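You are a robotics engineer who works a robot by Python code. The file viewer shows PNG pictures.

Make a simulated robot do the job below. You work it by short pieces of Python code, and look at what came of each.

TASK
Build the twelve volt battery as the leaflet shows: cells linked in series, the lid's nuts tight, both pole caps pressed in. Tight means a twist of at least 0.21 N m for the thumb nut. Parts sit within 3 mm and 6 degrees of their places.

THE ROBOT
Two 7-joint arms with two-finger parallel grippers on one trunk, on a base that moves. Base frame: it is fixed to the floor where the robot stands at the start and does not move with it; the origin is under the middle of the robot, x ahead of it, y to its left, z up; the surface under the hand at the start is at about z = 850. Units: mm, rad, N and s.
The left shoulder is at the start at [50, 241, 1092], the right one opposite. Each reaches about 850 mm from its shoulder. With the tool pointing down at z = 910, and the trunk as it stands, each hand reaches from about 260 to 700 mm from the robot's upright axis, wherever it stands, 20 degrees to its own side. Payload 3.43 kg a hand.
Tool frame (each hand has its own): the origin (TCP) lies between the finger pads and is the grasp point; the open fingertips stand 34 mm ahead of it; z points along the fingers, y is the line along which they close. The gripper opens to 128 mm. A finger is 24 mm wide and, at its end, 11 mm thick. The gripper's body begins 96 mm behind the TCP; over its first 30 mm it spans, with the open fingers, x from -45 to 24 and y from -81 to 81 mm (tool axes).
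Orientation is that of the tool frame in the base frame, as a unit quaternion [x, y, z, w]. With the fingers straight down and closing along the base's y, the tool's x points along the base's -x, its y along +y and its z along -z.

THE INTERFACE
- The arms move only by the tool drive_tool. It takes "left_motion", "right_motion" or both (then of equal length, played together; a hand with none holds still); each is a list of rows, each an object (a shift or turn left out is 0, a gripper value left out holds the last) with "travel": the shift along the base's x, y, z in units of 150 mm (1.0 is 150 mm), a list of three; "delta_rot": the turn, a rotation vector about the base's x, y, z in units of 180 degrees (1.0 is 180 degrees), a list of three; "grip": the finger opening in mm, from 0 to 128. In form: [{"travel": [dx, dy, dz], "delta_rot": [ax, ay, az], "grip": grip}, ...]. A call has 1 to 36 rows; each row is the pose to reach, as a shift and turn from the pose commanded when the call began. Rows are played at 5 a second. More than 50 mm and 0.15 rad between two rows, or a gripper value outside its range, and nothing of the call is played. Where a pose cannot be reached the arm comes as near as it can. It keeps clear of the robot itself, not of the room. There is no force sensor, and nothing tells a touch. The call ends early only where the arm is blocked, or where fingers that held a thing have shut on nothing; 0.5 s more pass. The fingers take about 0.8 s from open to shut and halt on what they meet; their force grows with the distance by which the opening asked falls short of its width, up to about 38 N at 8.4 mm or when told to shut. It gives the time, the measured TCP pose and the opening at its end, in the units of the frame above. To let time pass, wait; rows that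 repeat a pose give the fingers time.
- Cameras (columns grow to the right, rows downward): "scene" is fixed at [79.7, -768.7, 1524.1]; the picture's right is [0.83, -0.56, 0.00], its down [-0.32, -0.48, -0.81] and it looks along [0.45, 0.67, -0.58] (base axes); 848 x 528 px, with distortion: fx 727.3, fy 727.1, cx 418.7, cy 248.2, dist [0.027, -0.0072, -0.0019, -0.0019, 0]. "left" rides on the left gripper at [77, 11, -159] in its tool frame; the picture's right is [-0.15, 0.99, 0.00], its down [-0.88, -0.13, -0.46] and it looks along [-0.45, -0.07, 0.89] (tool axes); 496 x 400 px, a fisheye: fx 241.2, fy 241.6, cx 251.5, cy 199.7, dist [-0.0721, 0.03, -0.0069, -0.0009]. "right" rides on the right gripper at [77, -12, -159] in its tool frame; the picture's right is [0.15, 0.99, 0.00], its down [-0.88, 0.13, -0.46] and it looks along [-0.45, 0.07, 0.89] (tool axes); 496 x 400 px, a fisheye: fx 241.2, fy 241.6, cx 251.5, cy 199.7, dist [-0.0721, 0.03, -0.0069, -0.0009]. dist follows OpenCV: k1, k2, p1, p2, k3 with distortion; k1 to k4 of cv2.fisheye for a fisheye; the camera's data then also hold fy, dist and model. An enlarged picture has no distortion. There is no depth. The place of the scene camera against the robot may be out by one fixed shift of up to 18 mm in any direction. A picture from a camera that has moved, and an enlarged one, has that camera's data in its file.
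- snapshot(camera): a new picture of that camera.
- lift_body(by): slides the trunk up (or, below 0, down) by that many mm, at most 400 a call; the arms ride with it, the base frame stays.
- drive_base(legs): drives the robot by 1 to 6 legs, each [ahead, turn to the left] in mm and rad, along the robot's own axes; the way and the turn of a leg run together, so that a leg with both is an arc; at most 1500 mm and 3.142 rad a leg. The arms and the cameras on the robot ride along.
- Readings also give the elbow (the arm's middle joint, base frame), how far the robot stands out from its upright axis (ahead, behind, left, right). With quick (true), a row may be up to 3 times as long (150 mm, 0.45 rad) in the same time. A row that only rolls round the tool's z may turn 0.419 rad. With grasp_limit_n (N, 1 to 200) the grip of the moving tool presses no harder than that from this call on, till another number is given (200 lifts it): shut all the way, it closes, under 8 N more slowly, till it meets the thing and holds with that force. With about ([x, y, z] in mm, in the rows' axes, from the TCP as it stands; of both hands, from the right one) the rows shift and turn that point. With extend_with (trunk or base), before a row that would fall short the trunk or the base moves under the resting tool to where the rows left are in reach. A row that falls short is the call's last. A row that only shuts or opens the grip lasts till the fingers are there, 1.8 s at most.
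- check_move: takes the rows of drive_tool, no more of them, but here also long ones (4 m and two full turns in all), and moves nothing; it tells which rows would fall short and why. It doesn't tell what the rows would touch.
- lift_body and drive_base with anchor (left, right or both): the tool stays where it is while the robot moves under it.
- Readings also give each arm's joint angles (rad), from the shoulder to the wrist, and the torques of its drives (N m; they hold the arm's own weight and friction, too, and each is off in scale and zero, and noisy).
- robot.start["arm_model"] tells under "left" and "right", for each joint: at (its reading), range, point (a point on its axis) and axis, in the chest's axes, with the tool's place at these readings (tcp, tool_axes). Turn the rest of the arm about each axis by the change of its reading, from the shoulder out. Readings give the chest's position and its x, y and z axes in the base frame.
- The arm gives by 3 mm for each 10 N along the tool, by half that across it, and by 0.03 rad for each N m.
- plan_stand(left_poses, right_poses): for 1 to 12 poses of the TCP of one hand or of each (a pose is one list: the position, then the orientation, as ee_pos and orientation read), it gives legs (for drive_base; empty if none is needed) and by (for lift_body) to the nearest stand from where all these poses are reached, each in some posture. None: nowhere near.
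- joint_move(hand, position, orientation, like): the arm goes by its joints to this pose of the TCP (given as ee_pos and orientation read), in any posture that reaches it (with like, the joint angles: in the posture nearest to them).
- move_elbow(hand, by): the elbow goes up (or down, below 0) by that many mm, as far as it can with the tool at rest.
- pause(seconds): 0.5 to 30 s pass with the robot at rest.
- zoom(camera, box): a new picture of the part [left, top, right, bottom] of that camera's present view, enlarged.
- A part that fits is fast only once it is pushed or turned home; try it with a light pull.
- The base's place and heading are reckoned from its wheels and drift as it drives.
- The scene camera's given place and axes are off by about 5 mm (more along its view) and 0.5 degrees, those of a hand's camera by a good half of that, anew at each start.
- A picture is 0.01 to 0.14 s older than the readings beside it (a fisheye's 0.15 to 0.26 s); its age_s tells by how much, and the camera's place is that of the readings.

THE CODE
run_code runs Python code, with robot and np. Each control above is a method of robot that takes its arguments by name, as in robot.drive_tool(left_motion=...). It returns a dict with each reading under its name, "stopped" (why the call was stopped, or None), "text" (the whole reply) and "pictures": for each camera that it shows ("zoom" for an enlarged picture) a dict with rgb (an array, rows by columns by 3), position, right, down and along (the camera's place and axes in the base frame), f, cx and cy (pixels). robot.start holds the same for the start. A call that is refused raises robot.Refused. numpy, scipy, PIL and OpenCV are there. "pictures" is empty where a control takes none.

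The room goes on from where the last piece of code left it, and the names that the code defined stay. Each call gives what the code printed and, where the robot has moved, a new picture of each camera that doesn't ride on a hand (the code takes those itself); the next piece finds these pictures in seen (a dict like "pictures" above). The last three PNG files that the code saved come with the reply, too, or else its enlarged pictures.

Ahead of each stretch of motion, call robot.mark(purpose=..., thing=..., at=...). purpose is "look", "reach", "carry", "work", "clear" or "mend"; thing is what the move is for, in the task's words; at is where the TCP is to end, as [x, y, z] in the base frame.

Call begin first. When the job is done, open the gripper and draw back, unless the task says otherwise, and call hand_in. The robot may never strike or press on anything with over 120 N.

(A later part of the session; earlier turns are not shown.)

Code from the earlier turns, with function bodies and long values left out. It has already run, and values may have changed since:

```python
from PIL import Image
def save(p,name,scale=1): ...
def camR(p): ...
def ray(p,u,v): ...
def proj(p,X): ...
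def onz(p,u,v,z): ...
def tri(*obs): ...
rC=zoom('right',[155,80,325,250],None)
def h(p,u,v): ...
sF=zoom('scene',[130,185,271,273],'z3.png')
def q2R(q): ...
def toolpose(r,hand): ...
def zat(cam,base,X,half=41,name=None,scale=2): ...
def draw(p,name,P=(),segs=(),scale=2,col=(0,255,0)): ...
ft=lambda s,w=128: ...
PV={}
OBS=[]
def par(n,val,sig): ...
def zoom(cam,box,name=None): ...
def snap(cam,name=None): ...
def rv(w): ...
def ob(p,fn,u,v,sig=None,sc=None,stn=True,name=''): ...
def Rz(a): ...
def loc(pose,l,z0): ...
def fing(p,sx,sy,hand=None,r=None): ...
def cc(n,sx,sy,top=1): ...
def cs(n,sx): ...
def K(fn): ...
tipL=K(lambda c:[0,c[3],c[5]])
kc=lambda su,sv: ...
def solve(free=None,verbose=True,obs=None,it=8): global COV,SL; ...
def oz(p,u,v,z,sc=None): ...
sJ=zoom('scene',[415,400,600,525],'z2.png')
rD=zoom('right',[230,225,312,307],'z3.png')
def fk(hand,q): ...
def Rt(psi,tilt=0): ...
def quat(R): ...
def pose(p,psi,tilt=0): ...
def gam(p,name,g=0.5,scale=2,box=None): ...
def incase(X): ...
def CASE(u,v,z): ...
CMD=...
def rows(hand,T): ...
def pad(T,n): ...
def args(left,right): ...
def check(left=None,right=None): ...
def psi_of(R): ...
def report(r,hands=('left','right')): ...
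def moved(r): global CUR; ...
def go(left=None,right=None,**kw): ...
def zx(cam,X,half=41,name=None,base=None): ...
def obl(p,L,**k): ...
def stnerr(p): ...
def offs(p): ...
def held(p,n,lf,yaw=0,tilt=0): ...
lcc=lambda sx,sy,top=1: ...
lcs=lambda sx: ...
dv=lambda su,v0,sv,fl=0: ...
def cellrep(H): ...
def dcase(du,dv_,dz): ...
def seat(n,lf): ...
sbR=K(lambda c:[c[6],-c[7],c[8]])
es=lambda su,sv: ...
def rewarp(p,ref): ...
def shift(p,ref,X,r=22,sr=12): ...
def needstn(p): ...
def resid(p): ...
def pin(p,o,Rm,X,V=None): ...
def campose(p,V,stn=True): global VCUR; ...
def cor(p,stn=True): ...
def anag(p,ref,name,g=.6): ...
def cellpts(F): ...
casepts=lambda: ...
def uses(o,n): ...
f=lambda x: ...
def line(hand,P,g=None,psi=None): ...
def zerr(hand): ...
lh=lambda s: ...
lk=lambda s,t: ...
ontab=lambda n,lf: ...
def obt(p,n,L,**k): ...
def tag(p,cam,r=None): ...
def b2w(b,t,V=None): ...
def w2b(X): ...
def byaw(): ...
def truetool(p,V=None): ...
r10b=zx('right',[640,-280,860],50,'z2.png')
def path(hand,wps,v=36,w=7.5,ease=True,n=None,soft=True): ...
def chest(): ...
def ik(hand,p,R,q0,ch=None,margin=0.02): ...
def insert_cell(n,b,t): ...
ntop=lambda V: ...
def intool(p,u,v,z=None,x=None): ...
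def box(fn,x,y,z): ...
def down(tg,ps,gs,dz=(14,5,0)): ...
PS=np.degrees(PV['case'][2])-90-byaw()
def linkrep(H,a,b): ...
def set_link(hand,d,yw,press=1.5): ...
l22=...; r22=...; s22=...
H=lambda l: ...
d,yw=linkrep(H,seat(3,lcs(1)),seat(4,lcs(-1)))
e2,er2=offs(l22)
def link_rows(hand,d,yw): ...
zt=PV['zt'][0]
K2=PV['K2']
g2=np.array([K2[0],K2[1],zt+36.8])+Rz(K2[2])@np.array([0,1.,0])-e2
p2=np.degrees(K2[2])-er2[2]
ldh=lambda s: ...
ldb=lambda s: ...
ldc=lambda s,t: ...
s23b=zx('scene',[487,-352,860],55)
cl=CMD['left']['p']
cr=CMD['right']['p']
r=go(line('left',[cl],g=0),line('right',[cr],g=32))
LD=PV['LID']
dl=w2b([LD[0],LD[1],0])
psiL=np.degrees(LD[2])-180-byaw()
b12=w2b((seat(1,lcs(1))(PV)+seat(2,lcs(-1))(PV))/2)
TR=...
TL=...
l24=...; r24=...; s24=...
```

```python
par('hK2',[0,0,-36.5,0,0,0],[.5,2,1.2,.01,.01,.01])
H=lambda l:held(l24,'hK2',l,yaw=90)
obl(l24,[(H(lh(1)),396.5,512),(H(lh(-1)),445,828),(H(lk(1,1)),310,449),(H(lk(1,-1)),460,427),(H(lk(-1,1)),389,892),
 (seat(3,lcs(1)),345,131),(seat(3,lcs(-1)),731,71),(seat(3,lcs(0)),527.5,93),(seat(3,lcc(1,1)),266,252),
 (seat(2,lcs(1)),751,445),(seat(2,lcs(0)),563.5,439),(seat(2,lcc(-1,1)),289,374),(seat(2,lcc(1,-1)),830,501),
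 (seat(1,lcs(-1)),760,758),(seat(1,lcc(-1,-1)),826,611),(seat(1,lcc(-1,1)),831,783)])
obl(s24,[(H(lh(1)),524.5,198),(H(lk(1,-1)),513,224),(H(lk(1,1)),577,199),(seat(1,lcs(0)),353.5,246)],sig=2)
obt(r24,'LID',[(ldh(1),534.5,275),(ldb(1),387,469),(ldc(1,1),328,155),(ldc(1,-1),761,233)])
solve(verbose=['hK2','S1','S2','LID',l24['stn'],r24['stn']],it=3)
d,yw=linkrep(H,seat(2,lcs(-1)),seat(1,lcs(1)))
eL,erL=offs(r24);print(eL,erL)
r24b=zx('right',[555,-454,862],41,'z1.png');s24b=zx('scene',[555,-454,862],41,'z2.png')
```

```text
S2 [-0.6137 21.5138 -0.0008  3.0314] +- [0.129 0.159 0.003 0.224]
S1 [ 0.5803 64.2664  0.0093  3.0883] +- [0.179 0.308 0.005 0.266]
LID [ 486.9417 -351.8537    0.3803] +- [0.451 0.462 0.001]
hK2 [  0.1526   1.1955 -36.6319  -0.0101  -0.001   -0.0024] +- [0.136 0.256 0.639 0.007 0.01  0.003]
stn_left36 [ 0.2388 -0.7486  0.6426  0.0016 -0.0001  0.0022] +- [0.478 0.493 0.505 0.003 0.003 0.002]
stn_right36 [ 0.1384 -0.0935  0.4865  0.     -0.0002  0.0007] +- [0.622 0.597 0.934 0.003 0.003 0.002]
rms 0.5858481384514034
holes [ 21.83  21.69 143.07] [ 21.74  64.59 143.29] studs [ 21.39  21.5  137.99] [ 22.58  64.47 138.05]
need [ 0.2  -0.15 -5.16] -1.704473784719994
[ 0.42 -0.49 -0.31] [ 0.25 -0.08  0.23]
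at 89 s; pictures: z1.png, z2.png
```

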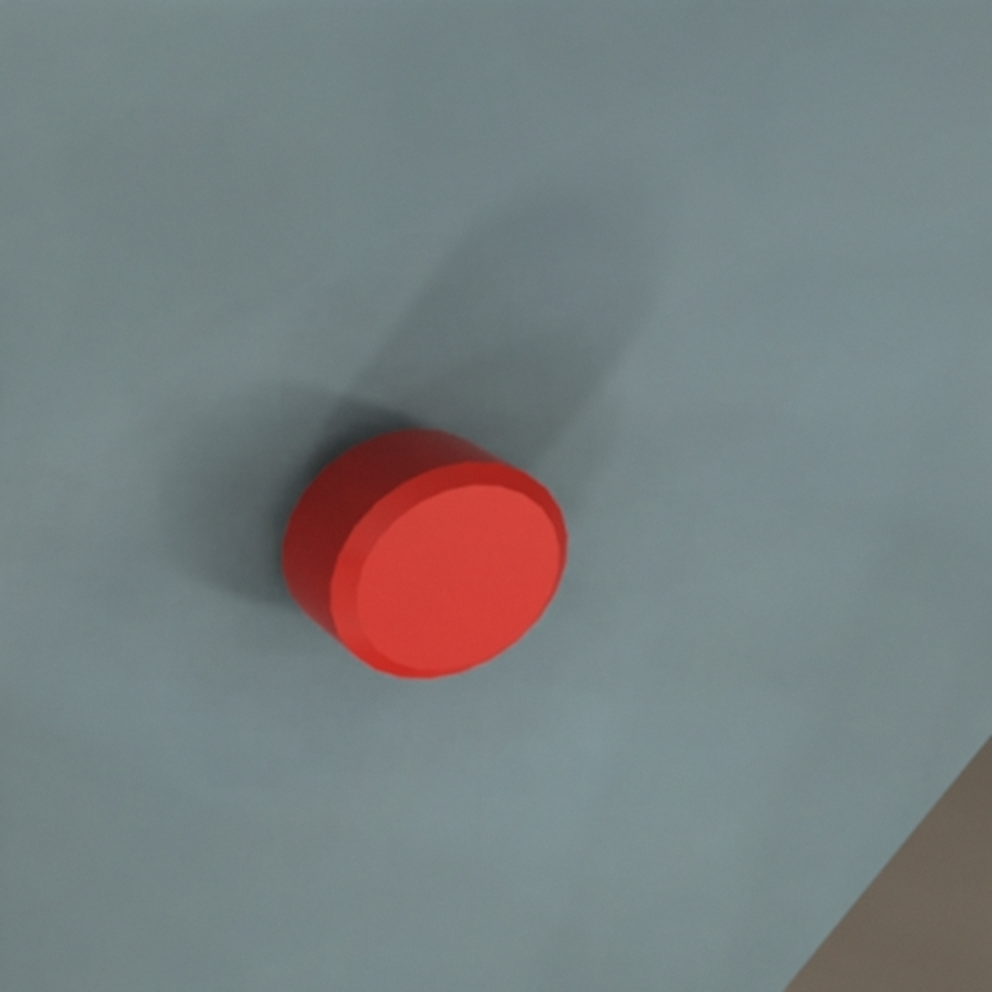

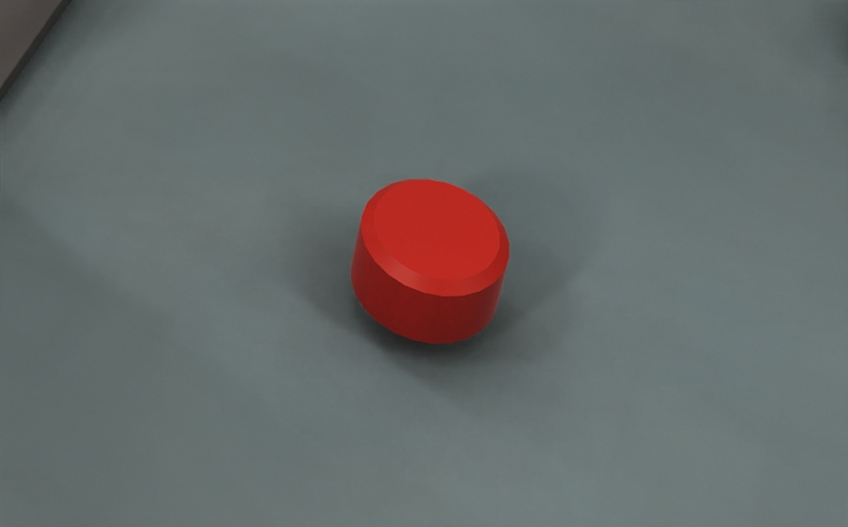

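```python
zt=PV['zt'][0];LD=PV['LID']
gL=np.array([LD[0],LD[1],zt+41.5])-eL; pL=np.degrees(LD[2])-180-erL[2]
TR=down(gL,pL,(36,32,28,28,28),dz=(23,15,7,2,0))[:-1]
go(link_rows('left',d,-1.5),TR)
l25=zx('left',CASE(12,30,135),65,'z1.png');s25=zx('scene',CASE(0,10,135),41,'z2.png')
```

```text
left pos [ 419.9   99.  1014.6] err [0.52 1.24 1.36] roterr(deg) [-0.42  0.21  0.01] w 17.1 
   q [1.861, -0.054, -1.742, 1.6, -1.276, 1.381, -0.298] tau [7.33, 2.88, 4.16, -2.19, -0.37, -0.04, -0.07] elbow [272.0, 357.3, 1299.9]
right pos [ 484.2 -353.2  891.9] err [-2.32 -1.83 -0.15] roterr(deg) [ 0.13 -0.09 -0.12] w 28.3 
   q [1.719, 2.112, -1.965, 2.122, -1.777, 1.382, 0.152] tau [-0.76, -1.33, 5.06, 1.47, -0.07, 0.0, -0.04] elbow [220.9, -483.6, 1183.9]
clock 90.3 stopped None chest [61.8, 14.7, 1216.2] base [63.5, 16.0, 0.486]
at 90 s; pictures: scene, z1.png, z2.png
```

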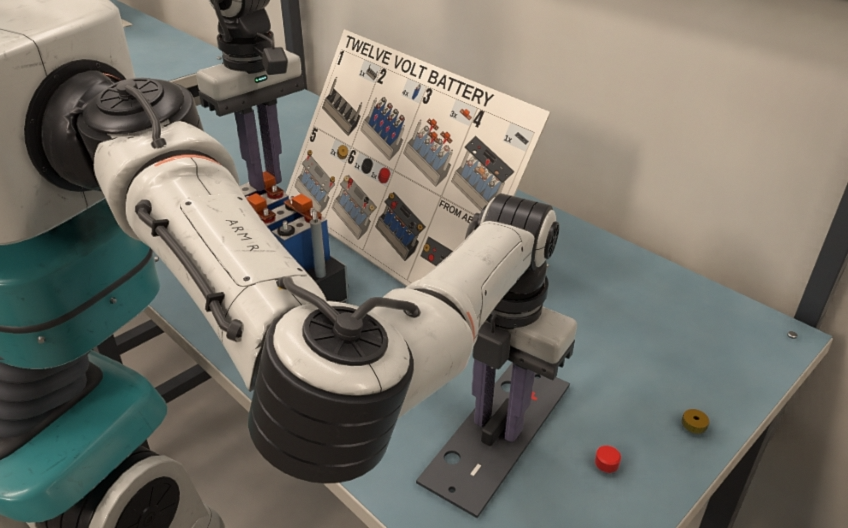

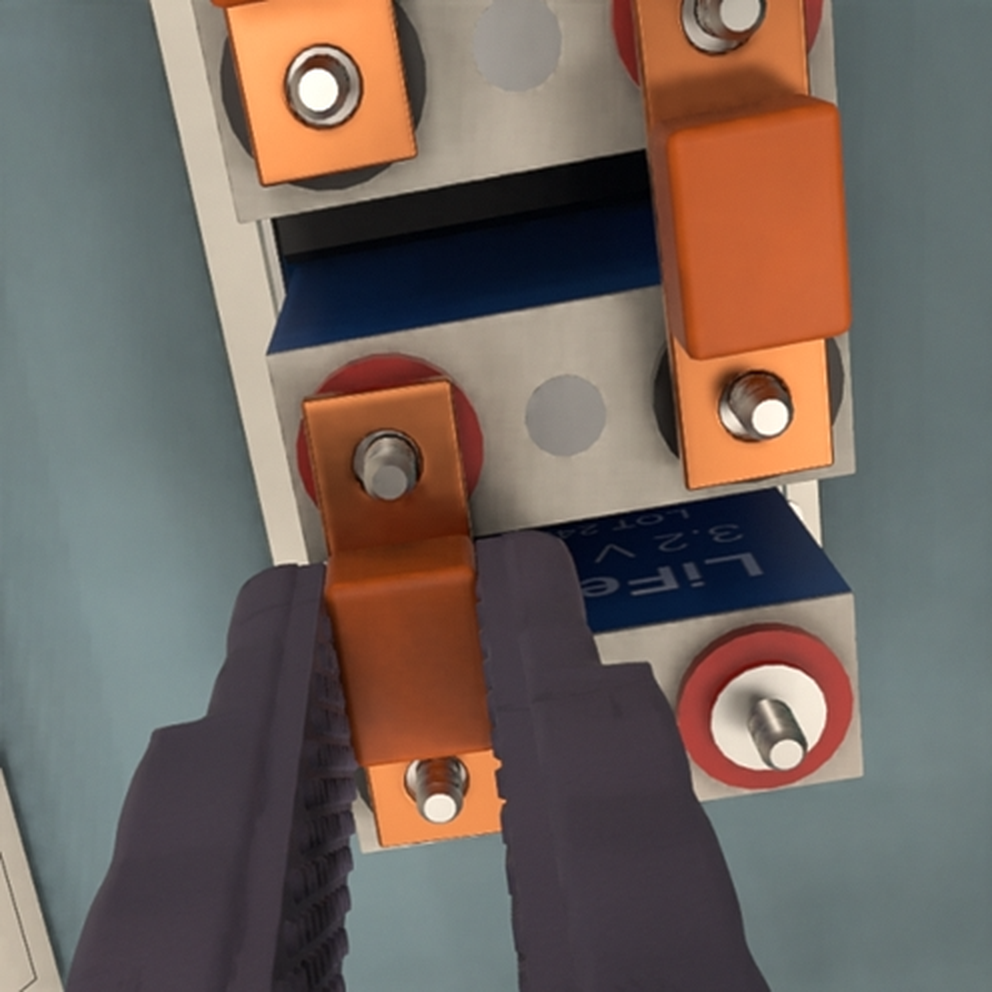

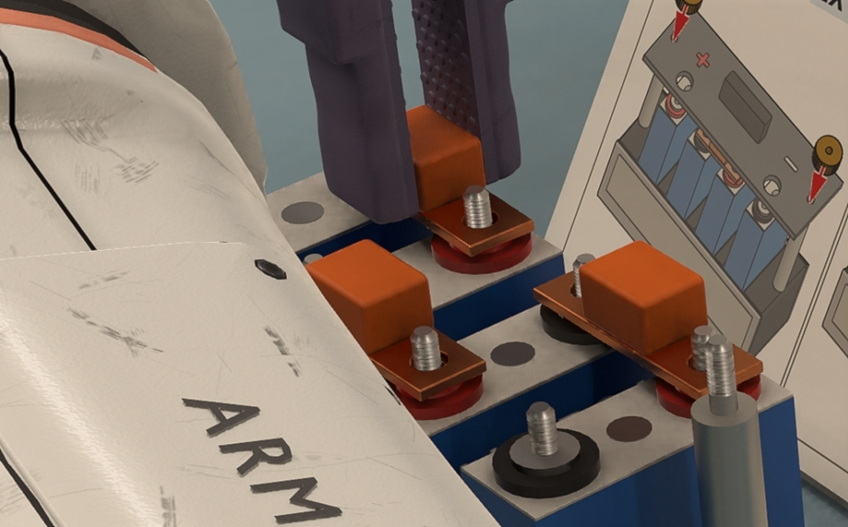

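```python
cl=CMD['left']['p'];cr=CMD['right']['p']
robot.mark(purpose='clear',thing='link',at=(cl+[0,0,55]).tolist())
r=go(line('left',[cl],g=32),line('right',[cr],g=0),grasp_limit_n=35)
NL=PV['NL'];dn=w2b([NL[0],NL[1],0]);lc=w2b(CASE(0,0,PV['cs'][5]+6+41.5))
TR=path('right',[([cr[0],cr[1],920],None,None),([482,-305,1005],-146,None),([462,-175,1072],-118,None),([425,-40,1086],-92,None),([lc[0]+2,lc[1]-10,1080],PS-1,None),(lc,PS,None)])
TL=path('left',[([cl[0],cl[1],1045],None,None),([410,140,1072],108,None),([375,245,1050],140,44),([dn[0]+3,dn[1]-8,970],174,50),([dn[0],dn[1],912],180,50)],n=len(TR))
print(np.c_[TR[:,:5],TL[:,:5]])
if 9<r['right_gripper_width']<15 and 'every row' in check(TL,TR)['text']:
    robot.mark(purpose='carry',thing='lid',at=(lc-[0,0,23]).tolist())
    go(TL,TR)
    r26=zx('right',CASE(0,75,168),70,'z1.png');s26=zx('scene',CASE(0,-60,160),41,'z2.png');l26=zx('left',[NL[0],NL[1],862],41,'z3.png')
```

```text
left pos [ 419.3   98.5 1013.8] err [-0.08  0.74  0.56] roterr(deg) [0.   0.   0.01] w 32.2 
   q [1.861, -0.056, -1.745, 1.604, -1.283, 1.375, -0.291] tau [8.19, 3.17, 5.48, -1.76, -0.14, -0.1, -0.12] elbow [276.2, 357.1, 1298.4]
right pos [ 484.  -353.2  891.6] err [-2.52 -1.83 -0.45] roterr(deg) [ 0.25 -0.07 -0.12] w 13.2 
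   q [1.719, 2.115, -1.965, 2.124, -1.777, 1.382, 0.152] tau [-0.46, -1.68, 5.18, 1.22, -0.07, 0.06, -0.01] elbow [220.6, -487.7, 1189.9]
clock 91.1 stopped None chest [62.2, 14.8, 1216.1] base [63.5, 16.0, 0.486]
[[ 486.52 -351.37  909.94 -158.45    0.    419.38   97.76 1029.     98.91   32.  ]
 [ 486.22 -348.03  939.98 -157.51    0.    418.39  102.56 1054.32   99.88   32.  ]
 [ 484.75 -332.15  971.88 -153.13    0.    412.65  129.05 1069.85  105.47   32.  ]
 [ 482.54 -309.99  999.81 -147.26    0.    405.59  155.8  1071.44  112.03   32.48]
 [ 479.38 -283.41 1023.45 -140.9     0.    398.    180.03 1068.6   118.59   34.69]
 [ 475.23 -253.52 1042.61 -134.33    0.    390.35  202.38 1064.06  125.16   37.79]
 [ 470.29 -221.62 1057.98 -127.59    0.    383.05  222.71 1058.34  131.72   40.98]
 [ 464.5  -188.17 1069.16 -120.69    0.    376.52  240.73 1051.8   138.28   43.53]
 [ 457.24 -153.76 1075.59 -113.65    0.    370.98  256.25 1044.09  144.85   45.14]
 [ 447.82 -119.62 1080.51 -106.69    0.    365.93  270.17 1033.83  151.41   46.59]
 [ 437.58  -85.53 1084.07 -100.02    0.    361.2   283.02 1020.98  157.98   47.91]
 [ 427.82  -51.17 1085.87  -93.84    0.    356.75  294.98 1004.84  164.54   49.05]
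 [ 419.52  -16.39 1085.63  -88.37    0.    352.63  305.99  983.21  171.11   49.87]
 [ 411.91   18.5  1083.59  -83.43    0.    349.67  313.91  953.29  176.43   50.  ]
 [ 406.64   43.8  1078.08  -80.31    0.    348.52  316.97  929.89  178.69   50.  ]
 [ 405.49   49.52 1065.1   -79.73    0.    348.11  318.05  917.34  179.64   50.  ]
 [ 405.2    51.07 1059.97  -79.6     0.    347.99  318.36  912.63  179.96   50.  ]
 [ 405.16   51.27 1059.28  -79.59    0.    347.98  318.4   912.    180.     50.  ]]
every row is in reach
left pos [346.3 317.8 912.7] err [-1.68 -0.6   0.7 ] roterr(deg) [ 0.    0.11 -0.34] w 49.3 
   q [1.843, 0.572, -2.119, 1.991, -1.511, 1.119, 0.855] tau [8.3, 1.33, 4.75, -0.18, -0.19, -0.09, -0.14] elbow [156.1, 508.9, 1280.1]
right pos [ 403.9   49.9 1059.6] err [-1.26 -1.37  0.32] roterr(deg) [ 0.32  0.03 -0.03] w 13.2 
   q [1.796, 0.705, -1.503, 2.238, -1.304, 1.628, 0.278] tau [9.92, -0.12, 5.15, -1.31, 0.0, 0.08, 0.02] elbow [520.6, -227.0, 1270.8]
clock 94.9 stopped None chest [60.9, 15.0, 1215.8] base [63.5, 16.0, 0.486]
at 95 s; pictures: scene, z1.png, z2.png, z3.png
```

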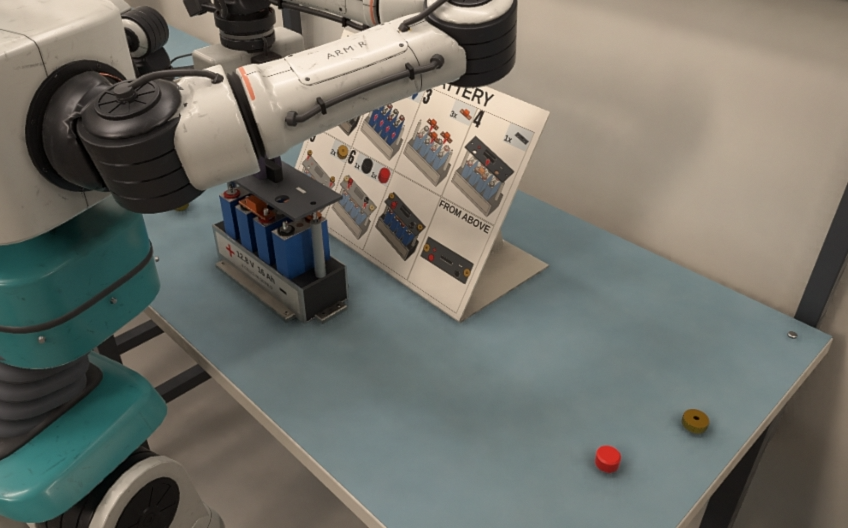

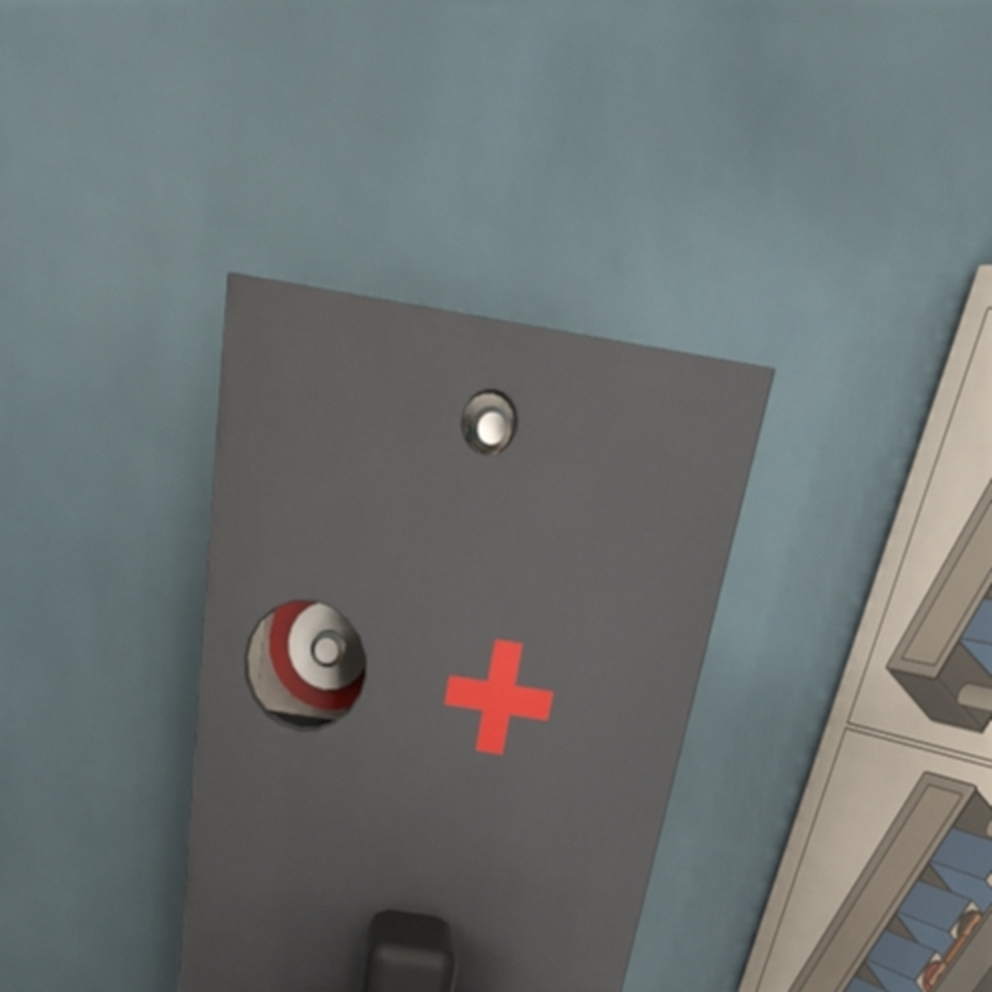

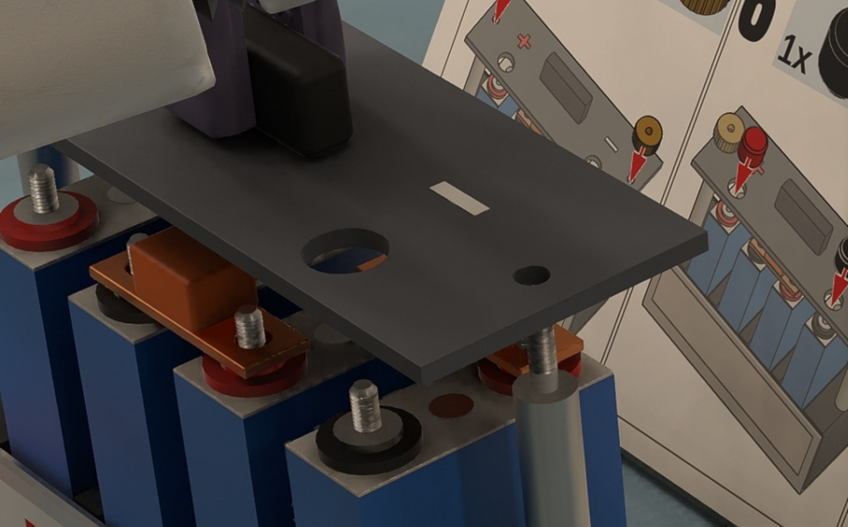

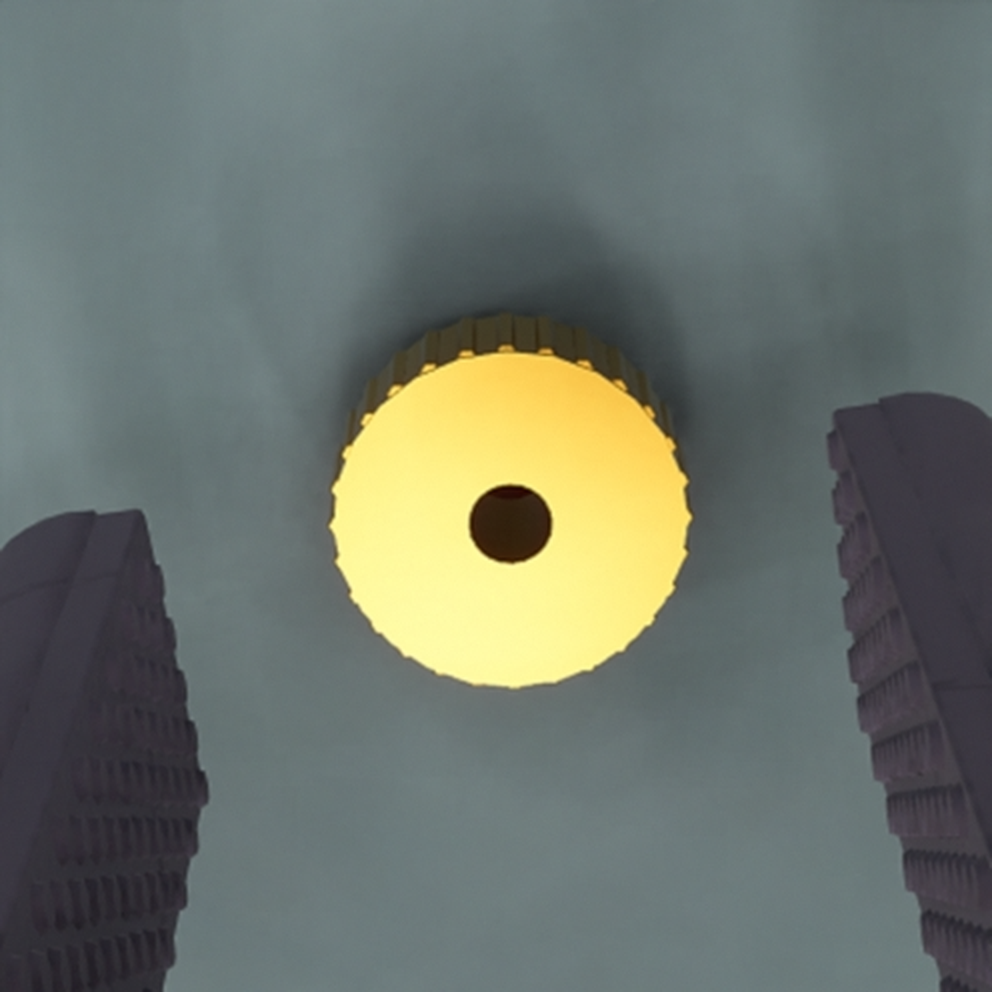

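```python
par('hL',[0,2,-41.2,0,0,0],[.5,2,1.2,.01,.01,.01])
H=lambda l:held(r26,'hL',l,yaw=90)
obl(r26,[(H(ldh(1)),489.5,422),(H(ldb(1)),305.5,665),(H(ldc(1,1)),229,271),(H(ldc(1,-1)),776,369),(tipL,491,428),(seat(1,lcs(-1)),326,651)])
obl(s26,[(H(ldh(-1)),532,275),(H(ldb(-1)),345.5,251),(H(ldc(-1,1)),419,367),(H(ldc(-1,-1)),708,231)])
obt(l26,'NL',[(ntop,510.5,523.5)])
solve(verbose=['hL','NL','nut',l26['stn'],r26['stn']],it=3)
hs=[incase(H(lambda V,s=s:[s*100,0,0])(PV)) for s in (1,-1)];print(hs)
eN,erN=offs(l26);print(eN,erN)
def circ(c,r,n=36): P=[np.array(c)+[r*np.cos(a),r*np.sin(a),0] for a in np.linspace(0,2*np.pi,n+1)]; return list(zip(P[:-1],P[1:]))
zt=PV['zt'][0];NL=PV['NL'];n0=np.array([NL[0],NL[1],zt])
print('dia',np.linalg.norm(oz(l26,331,521,zt+14.2)-oz(l26,691,517,zt+14.2)),'hole',np.linalg.norm(oz(l26,469,523,zt+14.2)-oz(l26,552,523,zt+14.2)))
draw(cor(sF),'z1.png',segs=circ(n0+[0,0,14.2],14)+circ(n0+[0,0,5],14)+circ(n0,8),scale=4);im=Image.open('z1.png').crop((800,150,1600,750));im.save('z1.png')
r26b=zx('right',CASE(0,-70,168),60,'z2.png')
```

```text
nut [28.     14.2594  6.     14.    ] +- [3.    0.374 3.    3.   ]
NL [347.4972 318.5678   0.    ] +- [0.625 0.85  0.001]
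hL [ -0.1205   0.3925 -41.1758  -0.0031  -0.0026  -0.0009] +- [0.233 0.252 0.747 0.005 0.005 0.002]
stn_right39 [ 0.4516  0.0519  0.5893 -0.0002 -0.0003  0.0002] +- [0.489 0.5   0.928 0.003 0.003 0.002]
stn_left39 [ 0.052   0.7933  0.0213  0.0002 -0.      0.    ] +- [0.789 0.767 1.424 0.003 0.003 0.003]
rms 0.581708436675451
[array([ -0.94,  99.53, 169.  ]), array([  -1.19, -100.47,  168.54])]
[-2.03  0.62  0.72] [ 0.01  0.11 -0.23]
dia 28.37105846187133 hole 6.545355617037632
at 95 s; pictures: z1.png, z2.png
```

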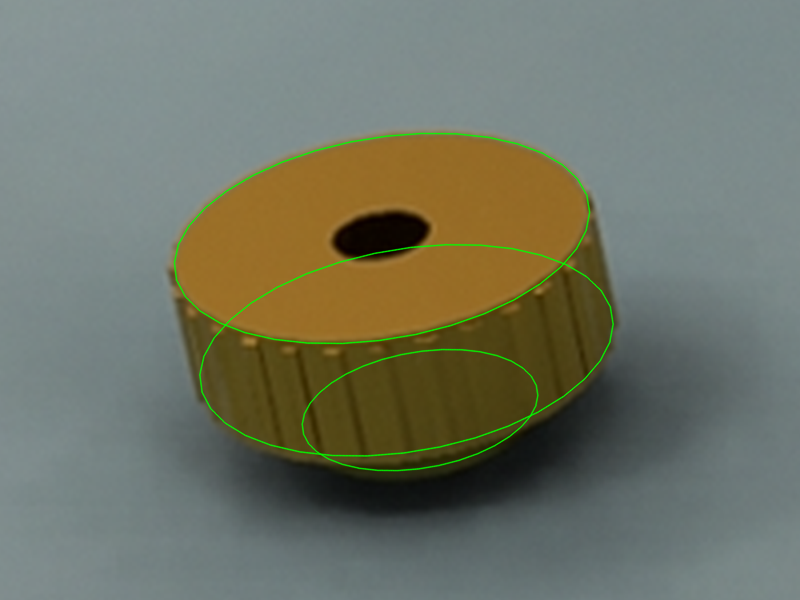

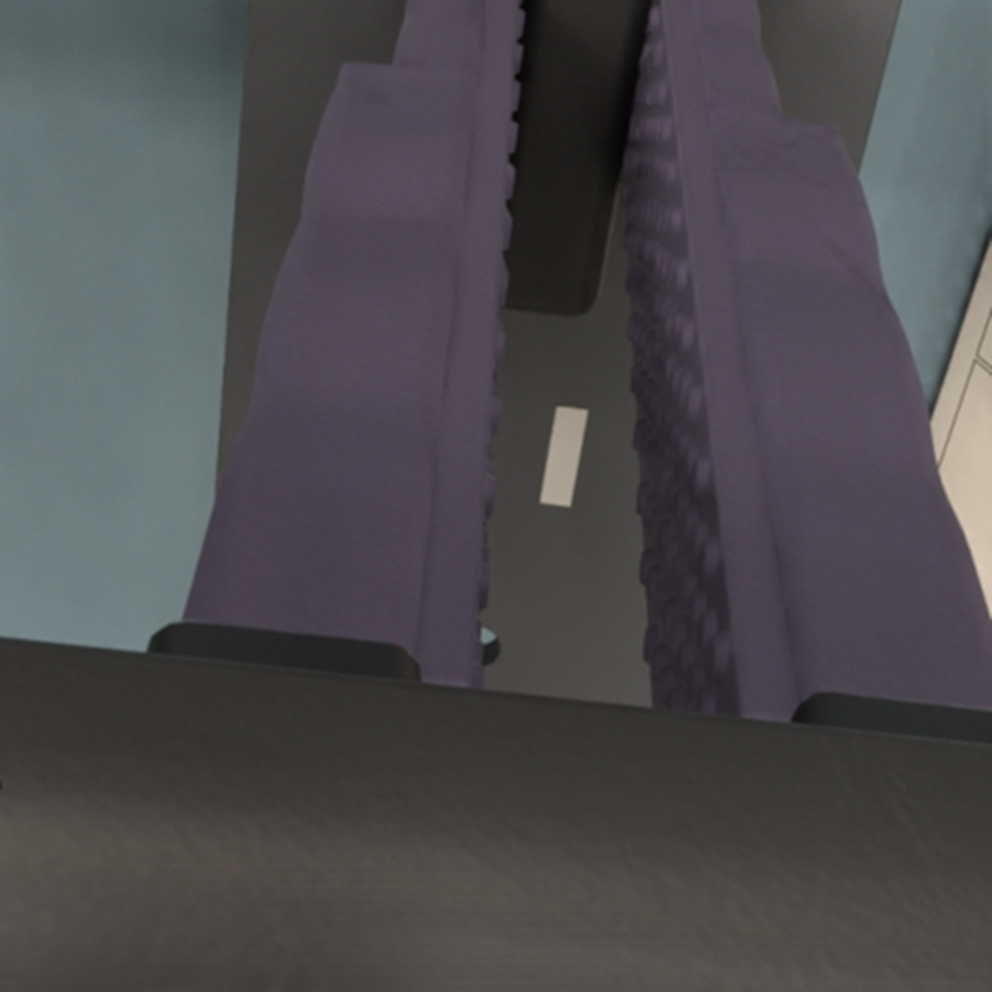

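```python
m=(hs[0]+hs[1])/2;c=CMD['right']['p'];p1=c+dcase(-m[0],-m[1],0)
TR=line('right',[p1+[0,0,z-m[2]] for z in (165,162,159,156.5)],psi=CMD['right']['psi']+0.05)
gN=np.array([NL[0],NL[1],zt+38.3])-eN+[-.5,0,0]
TL=down(gN,180,(48,44,42,42),dz=(17,9,3,0))[:-1]
go(TL,TR)
r27=zx('right',CASE(0,75,160),70,'z1.png');s27=zx('scene',CASE(0,-60,160),41,'z2.png');l27=zx('left',[NL[0],NL[1],862],41,'z3.png')
```

```text
left pos [349.3 318.8 886.8] err [ 0.27  0.86 -1.03] roterr(deg) [ 0.    0.23 -0.34] w 42.3 
   q [1.789, 0.55, -2.142, 1.958, -1.56, 1.084, 0.862] tau [8.1, 1.27, 5.19, -0.08, -0.15, -0.1, -0.11] elbow [160.7, 507.9, 1259.3]
right pos [ 405.6   51.2 1048.2] err [-0.52 -0.72  1.19] roterr(deg) [ 0.16  0.01 -0.08] w 13.2 
   q [1.791, 0.709, -1.545, 2.246, -1.335, 1.597, 0.274] tau [9.47, -0.59, 4.8, -1.44, -0.07, -0.01, 0.02] elbow [521.6, -227.1, 1270.7]
clock 96.1 stopped None chest [60.8, 15.0, 1215.5] base [63.5, 16.0, 0.486]
at 96 s; pictures: scene, z1.png, z2.png, z3.png
```

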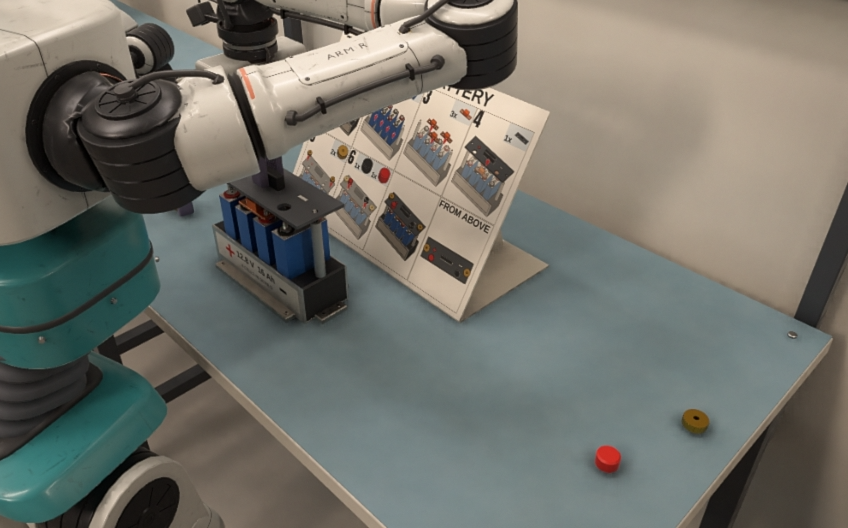

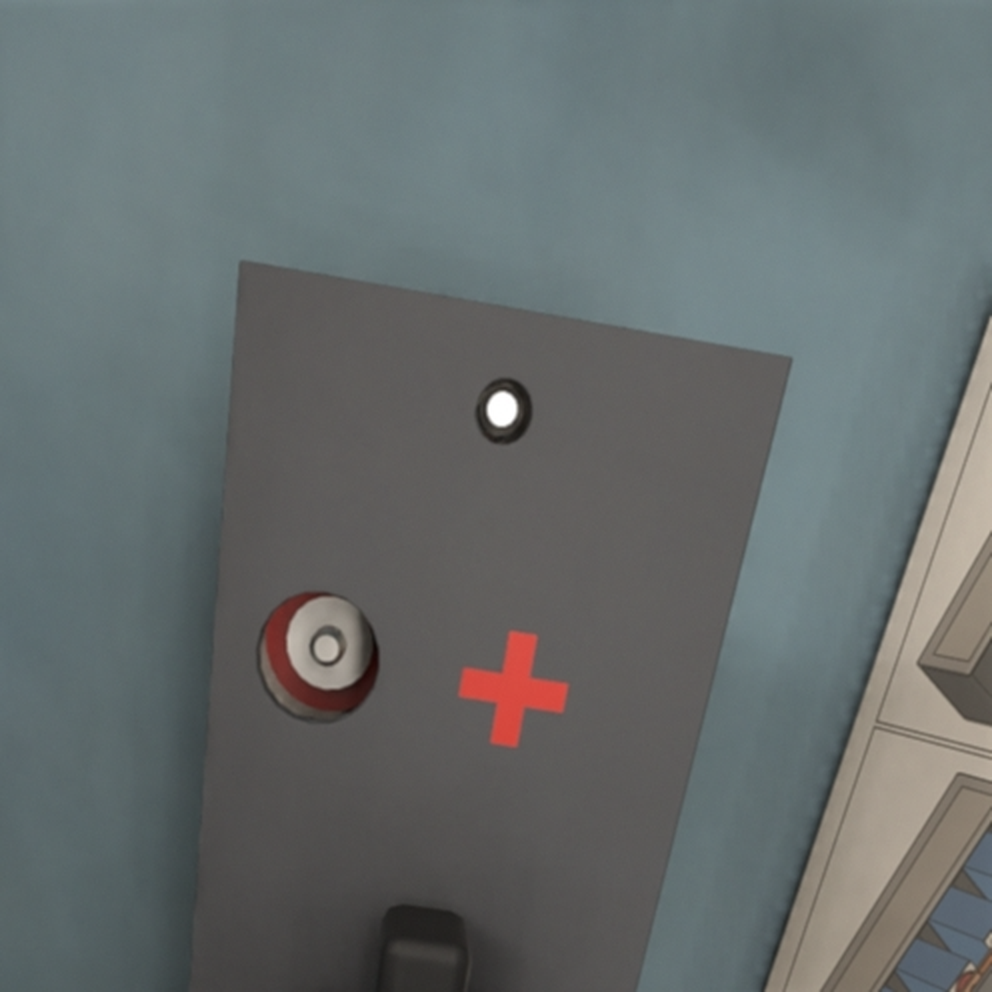

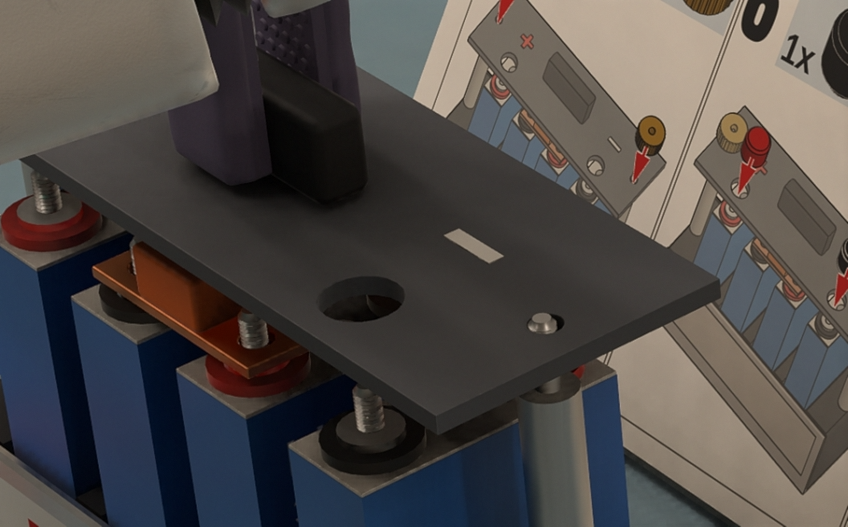

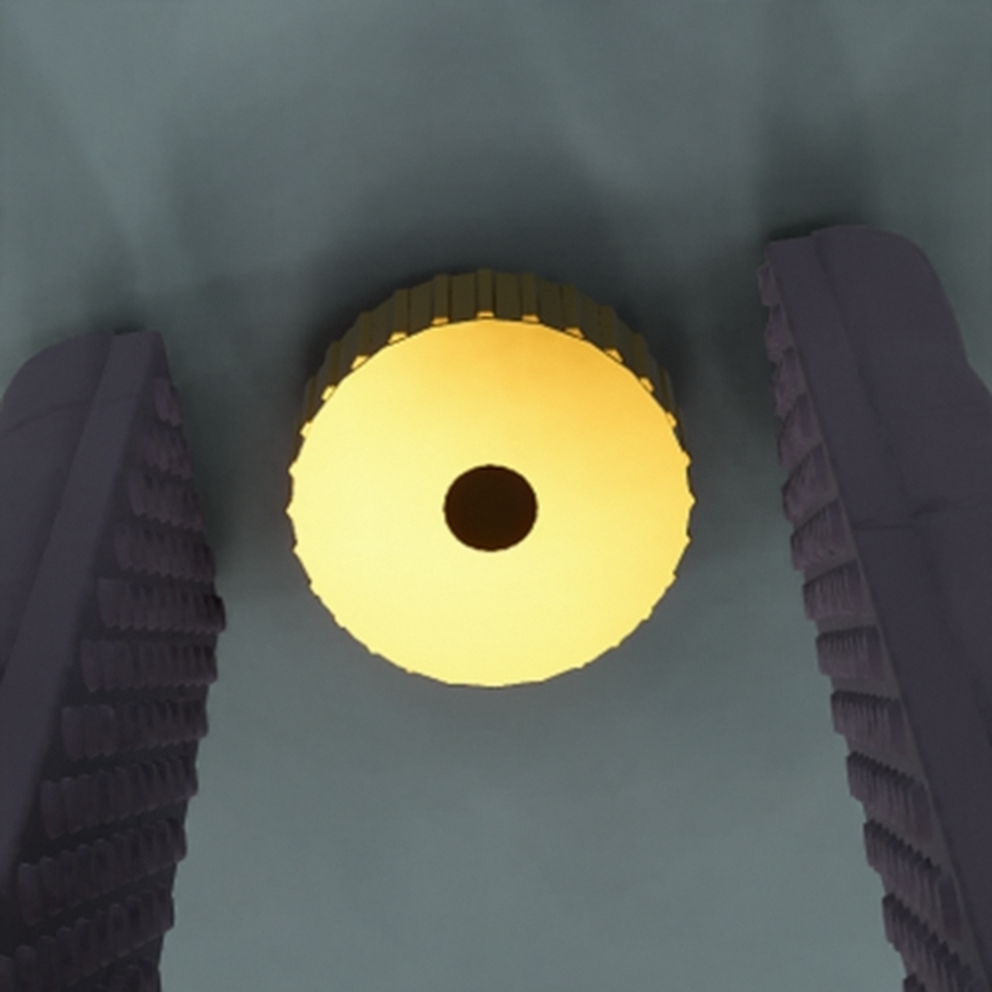

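```python
x=intool(l27,491,508,z=22.3);print(x, np.linalg.norm(intool(l27,286,510,z=22.3)-intool(l27,695,499,z=22.3)))
c=CMD['right']['p'];TR=line('right',[c+[0,0,z] for z in (-5,-10,-13,-15)])
cl=CMD['left']['p'];sh=Rt(180)@np.array([x[0],0,0])
if abs(x[0])>.6: go(line('left',[cl+sh]*4),TR)
else: go(right=TR)
r28=zx('right',CASE(0,75,150),70,'z1.png');s28=zx('scene',CASE(0,-50,150),41,'z2.png');l28=zx('left',[NL[0],NL[1],862],41,'z3.png')
```

```text
[-0.52  0.42 22.3 ] 28.570370080402743
right pos [ 405.3   50.9 1038.7] err [-0.82 -1.02  6.69] roterr(deg) [-0.7  -0.31 -0.16] w 13.2 
   q [1.775, 0.696, -1.56, 2.241, -1.358, 1.597, 0.279] tau [4.49, -0.71, 0.69, -0.47, -0.49, -0.62, -0.01] elbow [522.4, -224.1, 1265.9]
clock 97.1 stopped None chest [60.9, 16.1, 1215.7] base [63.5, 16.0, 0.486]
at 97 s; pictures: scene, z1.png, z2.png, z3.png
```

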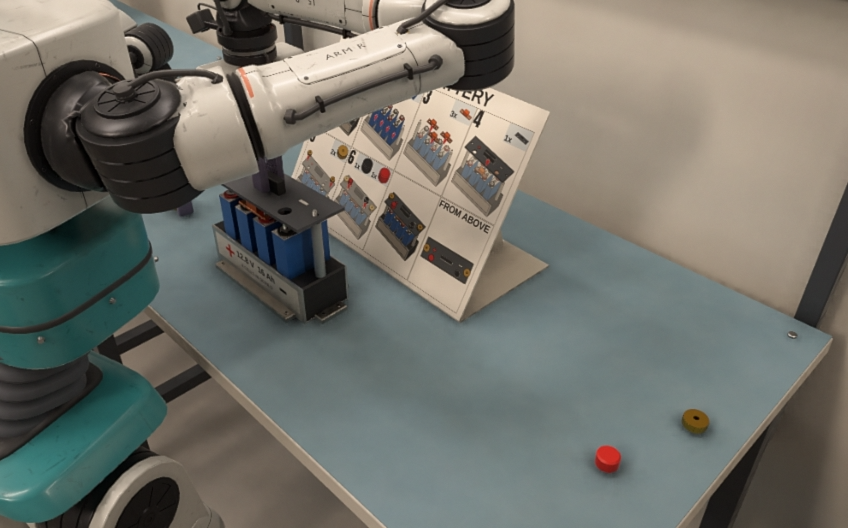

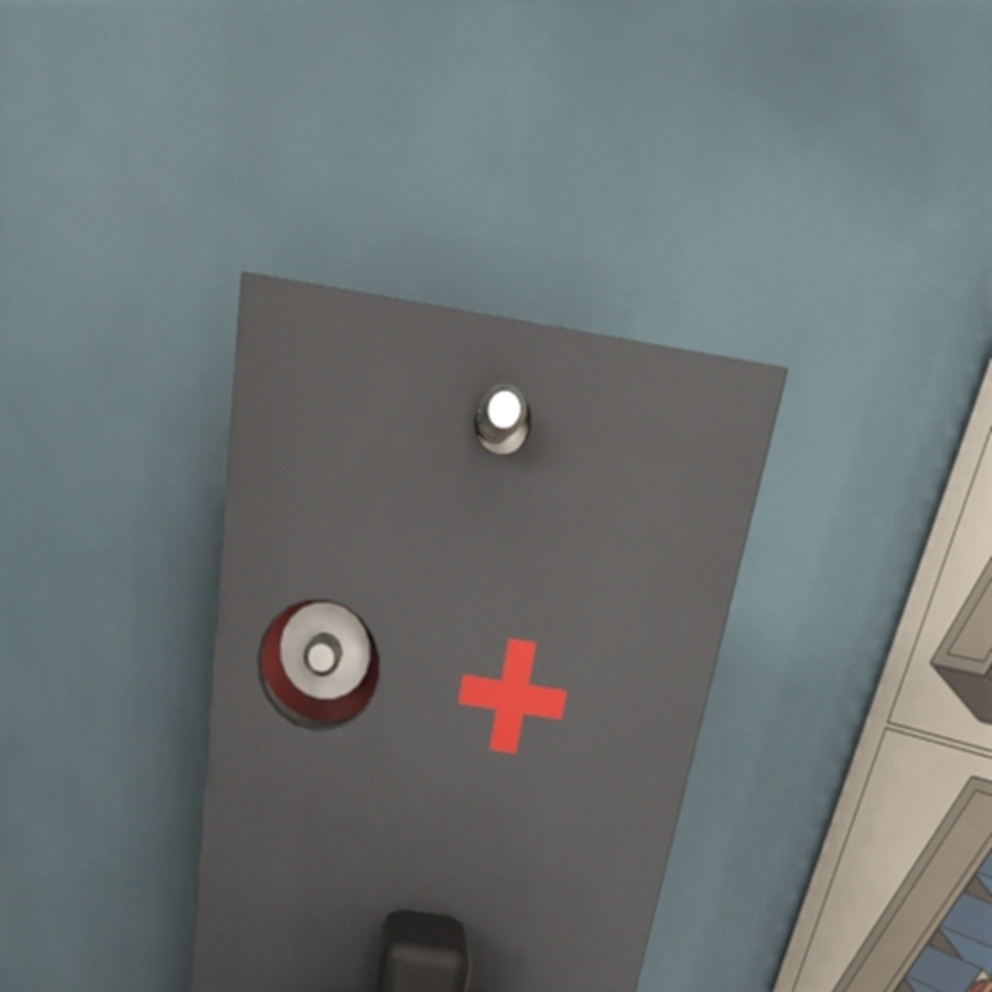

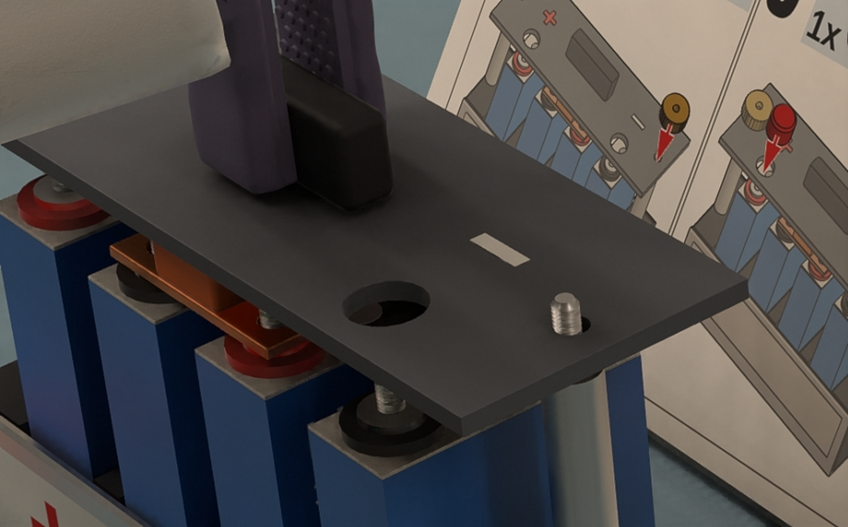

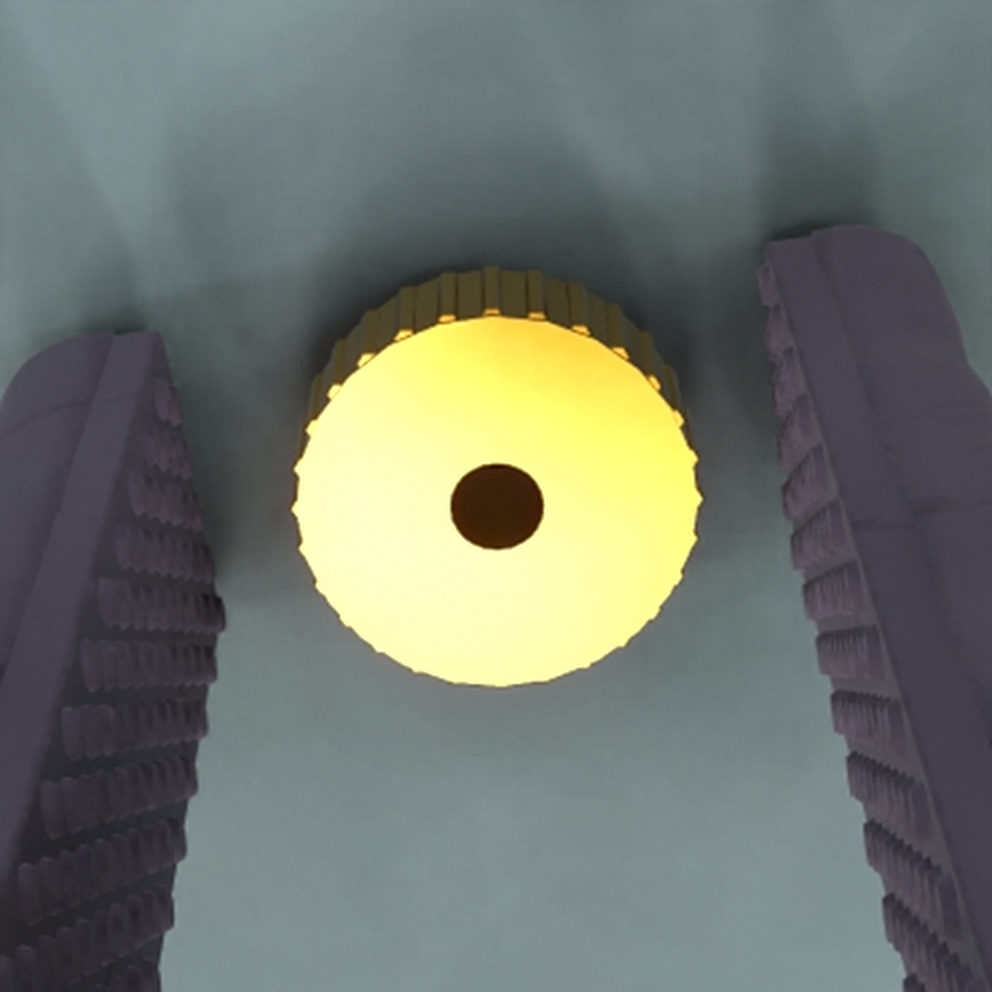

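```python
def lidpose(n,lf):
    if n not in PV: par(n,[0,0,145,0,0,0],[.8,.8,4,.02,.01,.008])
    def f(V):
        x=V[n]; return loc(V['case'],x[:3]+rv(x[3:])@Rz(np.pi/2)@np.array(lf(V),float),V['zt'][0])
    return f
def tmpfit(items,free,**k):
    n0=len(OBS)
    for p,L in items: obl(p,L,**k)
    ob_=OBS[n0:];del OBS[n0:]
    solve(free=free+list({p['stn'] for p,L in items if 'stn' in p}),obs=ob_,it=4)
F=lambda l:lidpose('L28',l)
tmpfit([(s28,[(F(ldb(-1)),386.5,304),(F(ldc(-1,1)),460,417),(F(ldc(-1,-1)),747,280),(F(ldc(1,1)),1,145)][:3]),(r28,[(F(ldb(1)),318.5,664.5),(F(ldc(1,1)),243,271),(F(ldc(1,-1)),788,368),(F(ldh(1)),503,422),(tipL,505,409.5),(seat(1,lcs(-1)),320,658)])],['L28'])
F=lambda l:lidpose('L27',l)
tmpfit([(s27,[(F(ldb(-1)),361,299),(F(ldc(-1,1)),436,416),(F(ldc(-1,-1)),719,280)]),(r27,[(F(ldb(1)),318,657),(F(ldc(1,1)),241,260),(F(ldc(1,-1)),793,358),(F(ldh(1)),503.5,411),(tipL,502,409),(seat(1,lcs(-1)),326,647)])],['L27'])
gam(s28,'z1.png',.55,4,(440,240,800,460))
print(incase(oz(s28,565,298,zt+161.3)),incase(oz(s27,541,317,zt+161.3)))
# link heights from the earlier scene picture (plate top corners)
for nm,u,v,uu in [('front',446,398,-31.3),('front',485,362,-13.8),('b34',730,405,12.7),('b34',761,366,30.2),('b12',471,250,13.2),('b12',532,220,30.7)]:
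    o,dd=ray(cor(s25),u,v);o_=incase(o);d_=incase(o+dd)-o_;print(nm,o_+d_*(uu-o_[0])/d_[0])
```

```text
L28 [  0.9101  -0.4261 147.3945  -0.0253   0.0024  -0.0007] +- [0.149 0.176 0.51  0.005 0.005 0.001]
stn_right41 [ 0.6497  0.3368  0.0919  0.0002 -0.0004  0.0012] +- [0.251 0.191 0.888 0.003 0.003 0.002]
rms 0.33386479010635184
L27 [  0.572   -0.174  155.8026   0.0034  -0.0004   0.0006] +- [0.151 0.185 0.52  0.005 0.005 0.001]
stn_right40 [ 0.2783 -0.5418 -0.1463 -0.0006 -0.0001  0.0012] +- [0.263 0.216 0.916 0.003 0.003 0.002]
rms 0.3625315599830448
[  0.04 -99.85 161.3 ] [  0.22 -99.16 161.3 ]
front [-31.3  -41.39 133.88]
front [-13.8  -30.52 130.33]
b34 [ 12.7  -84.01 131.89]
b34 [ 30.2  -72.28 128.71]
b12 [ 13.2   13.15 128.87]
b12 [ 30.7   13.54 129.44]
at 97 s; pictures: z1.png
```

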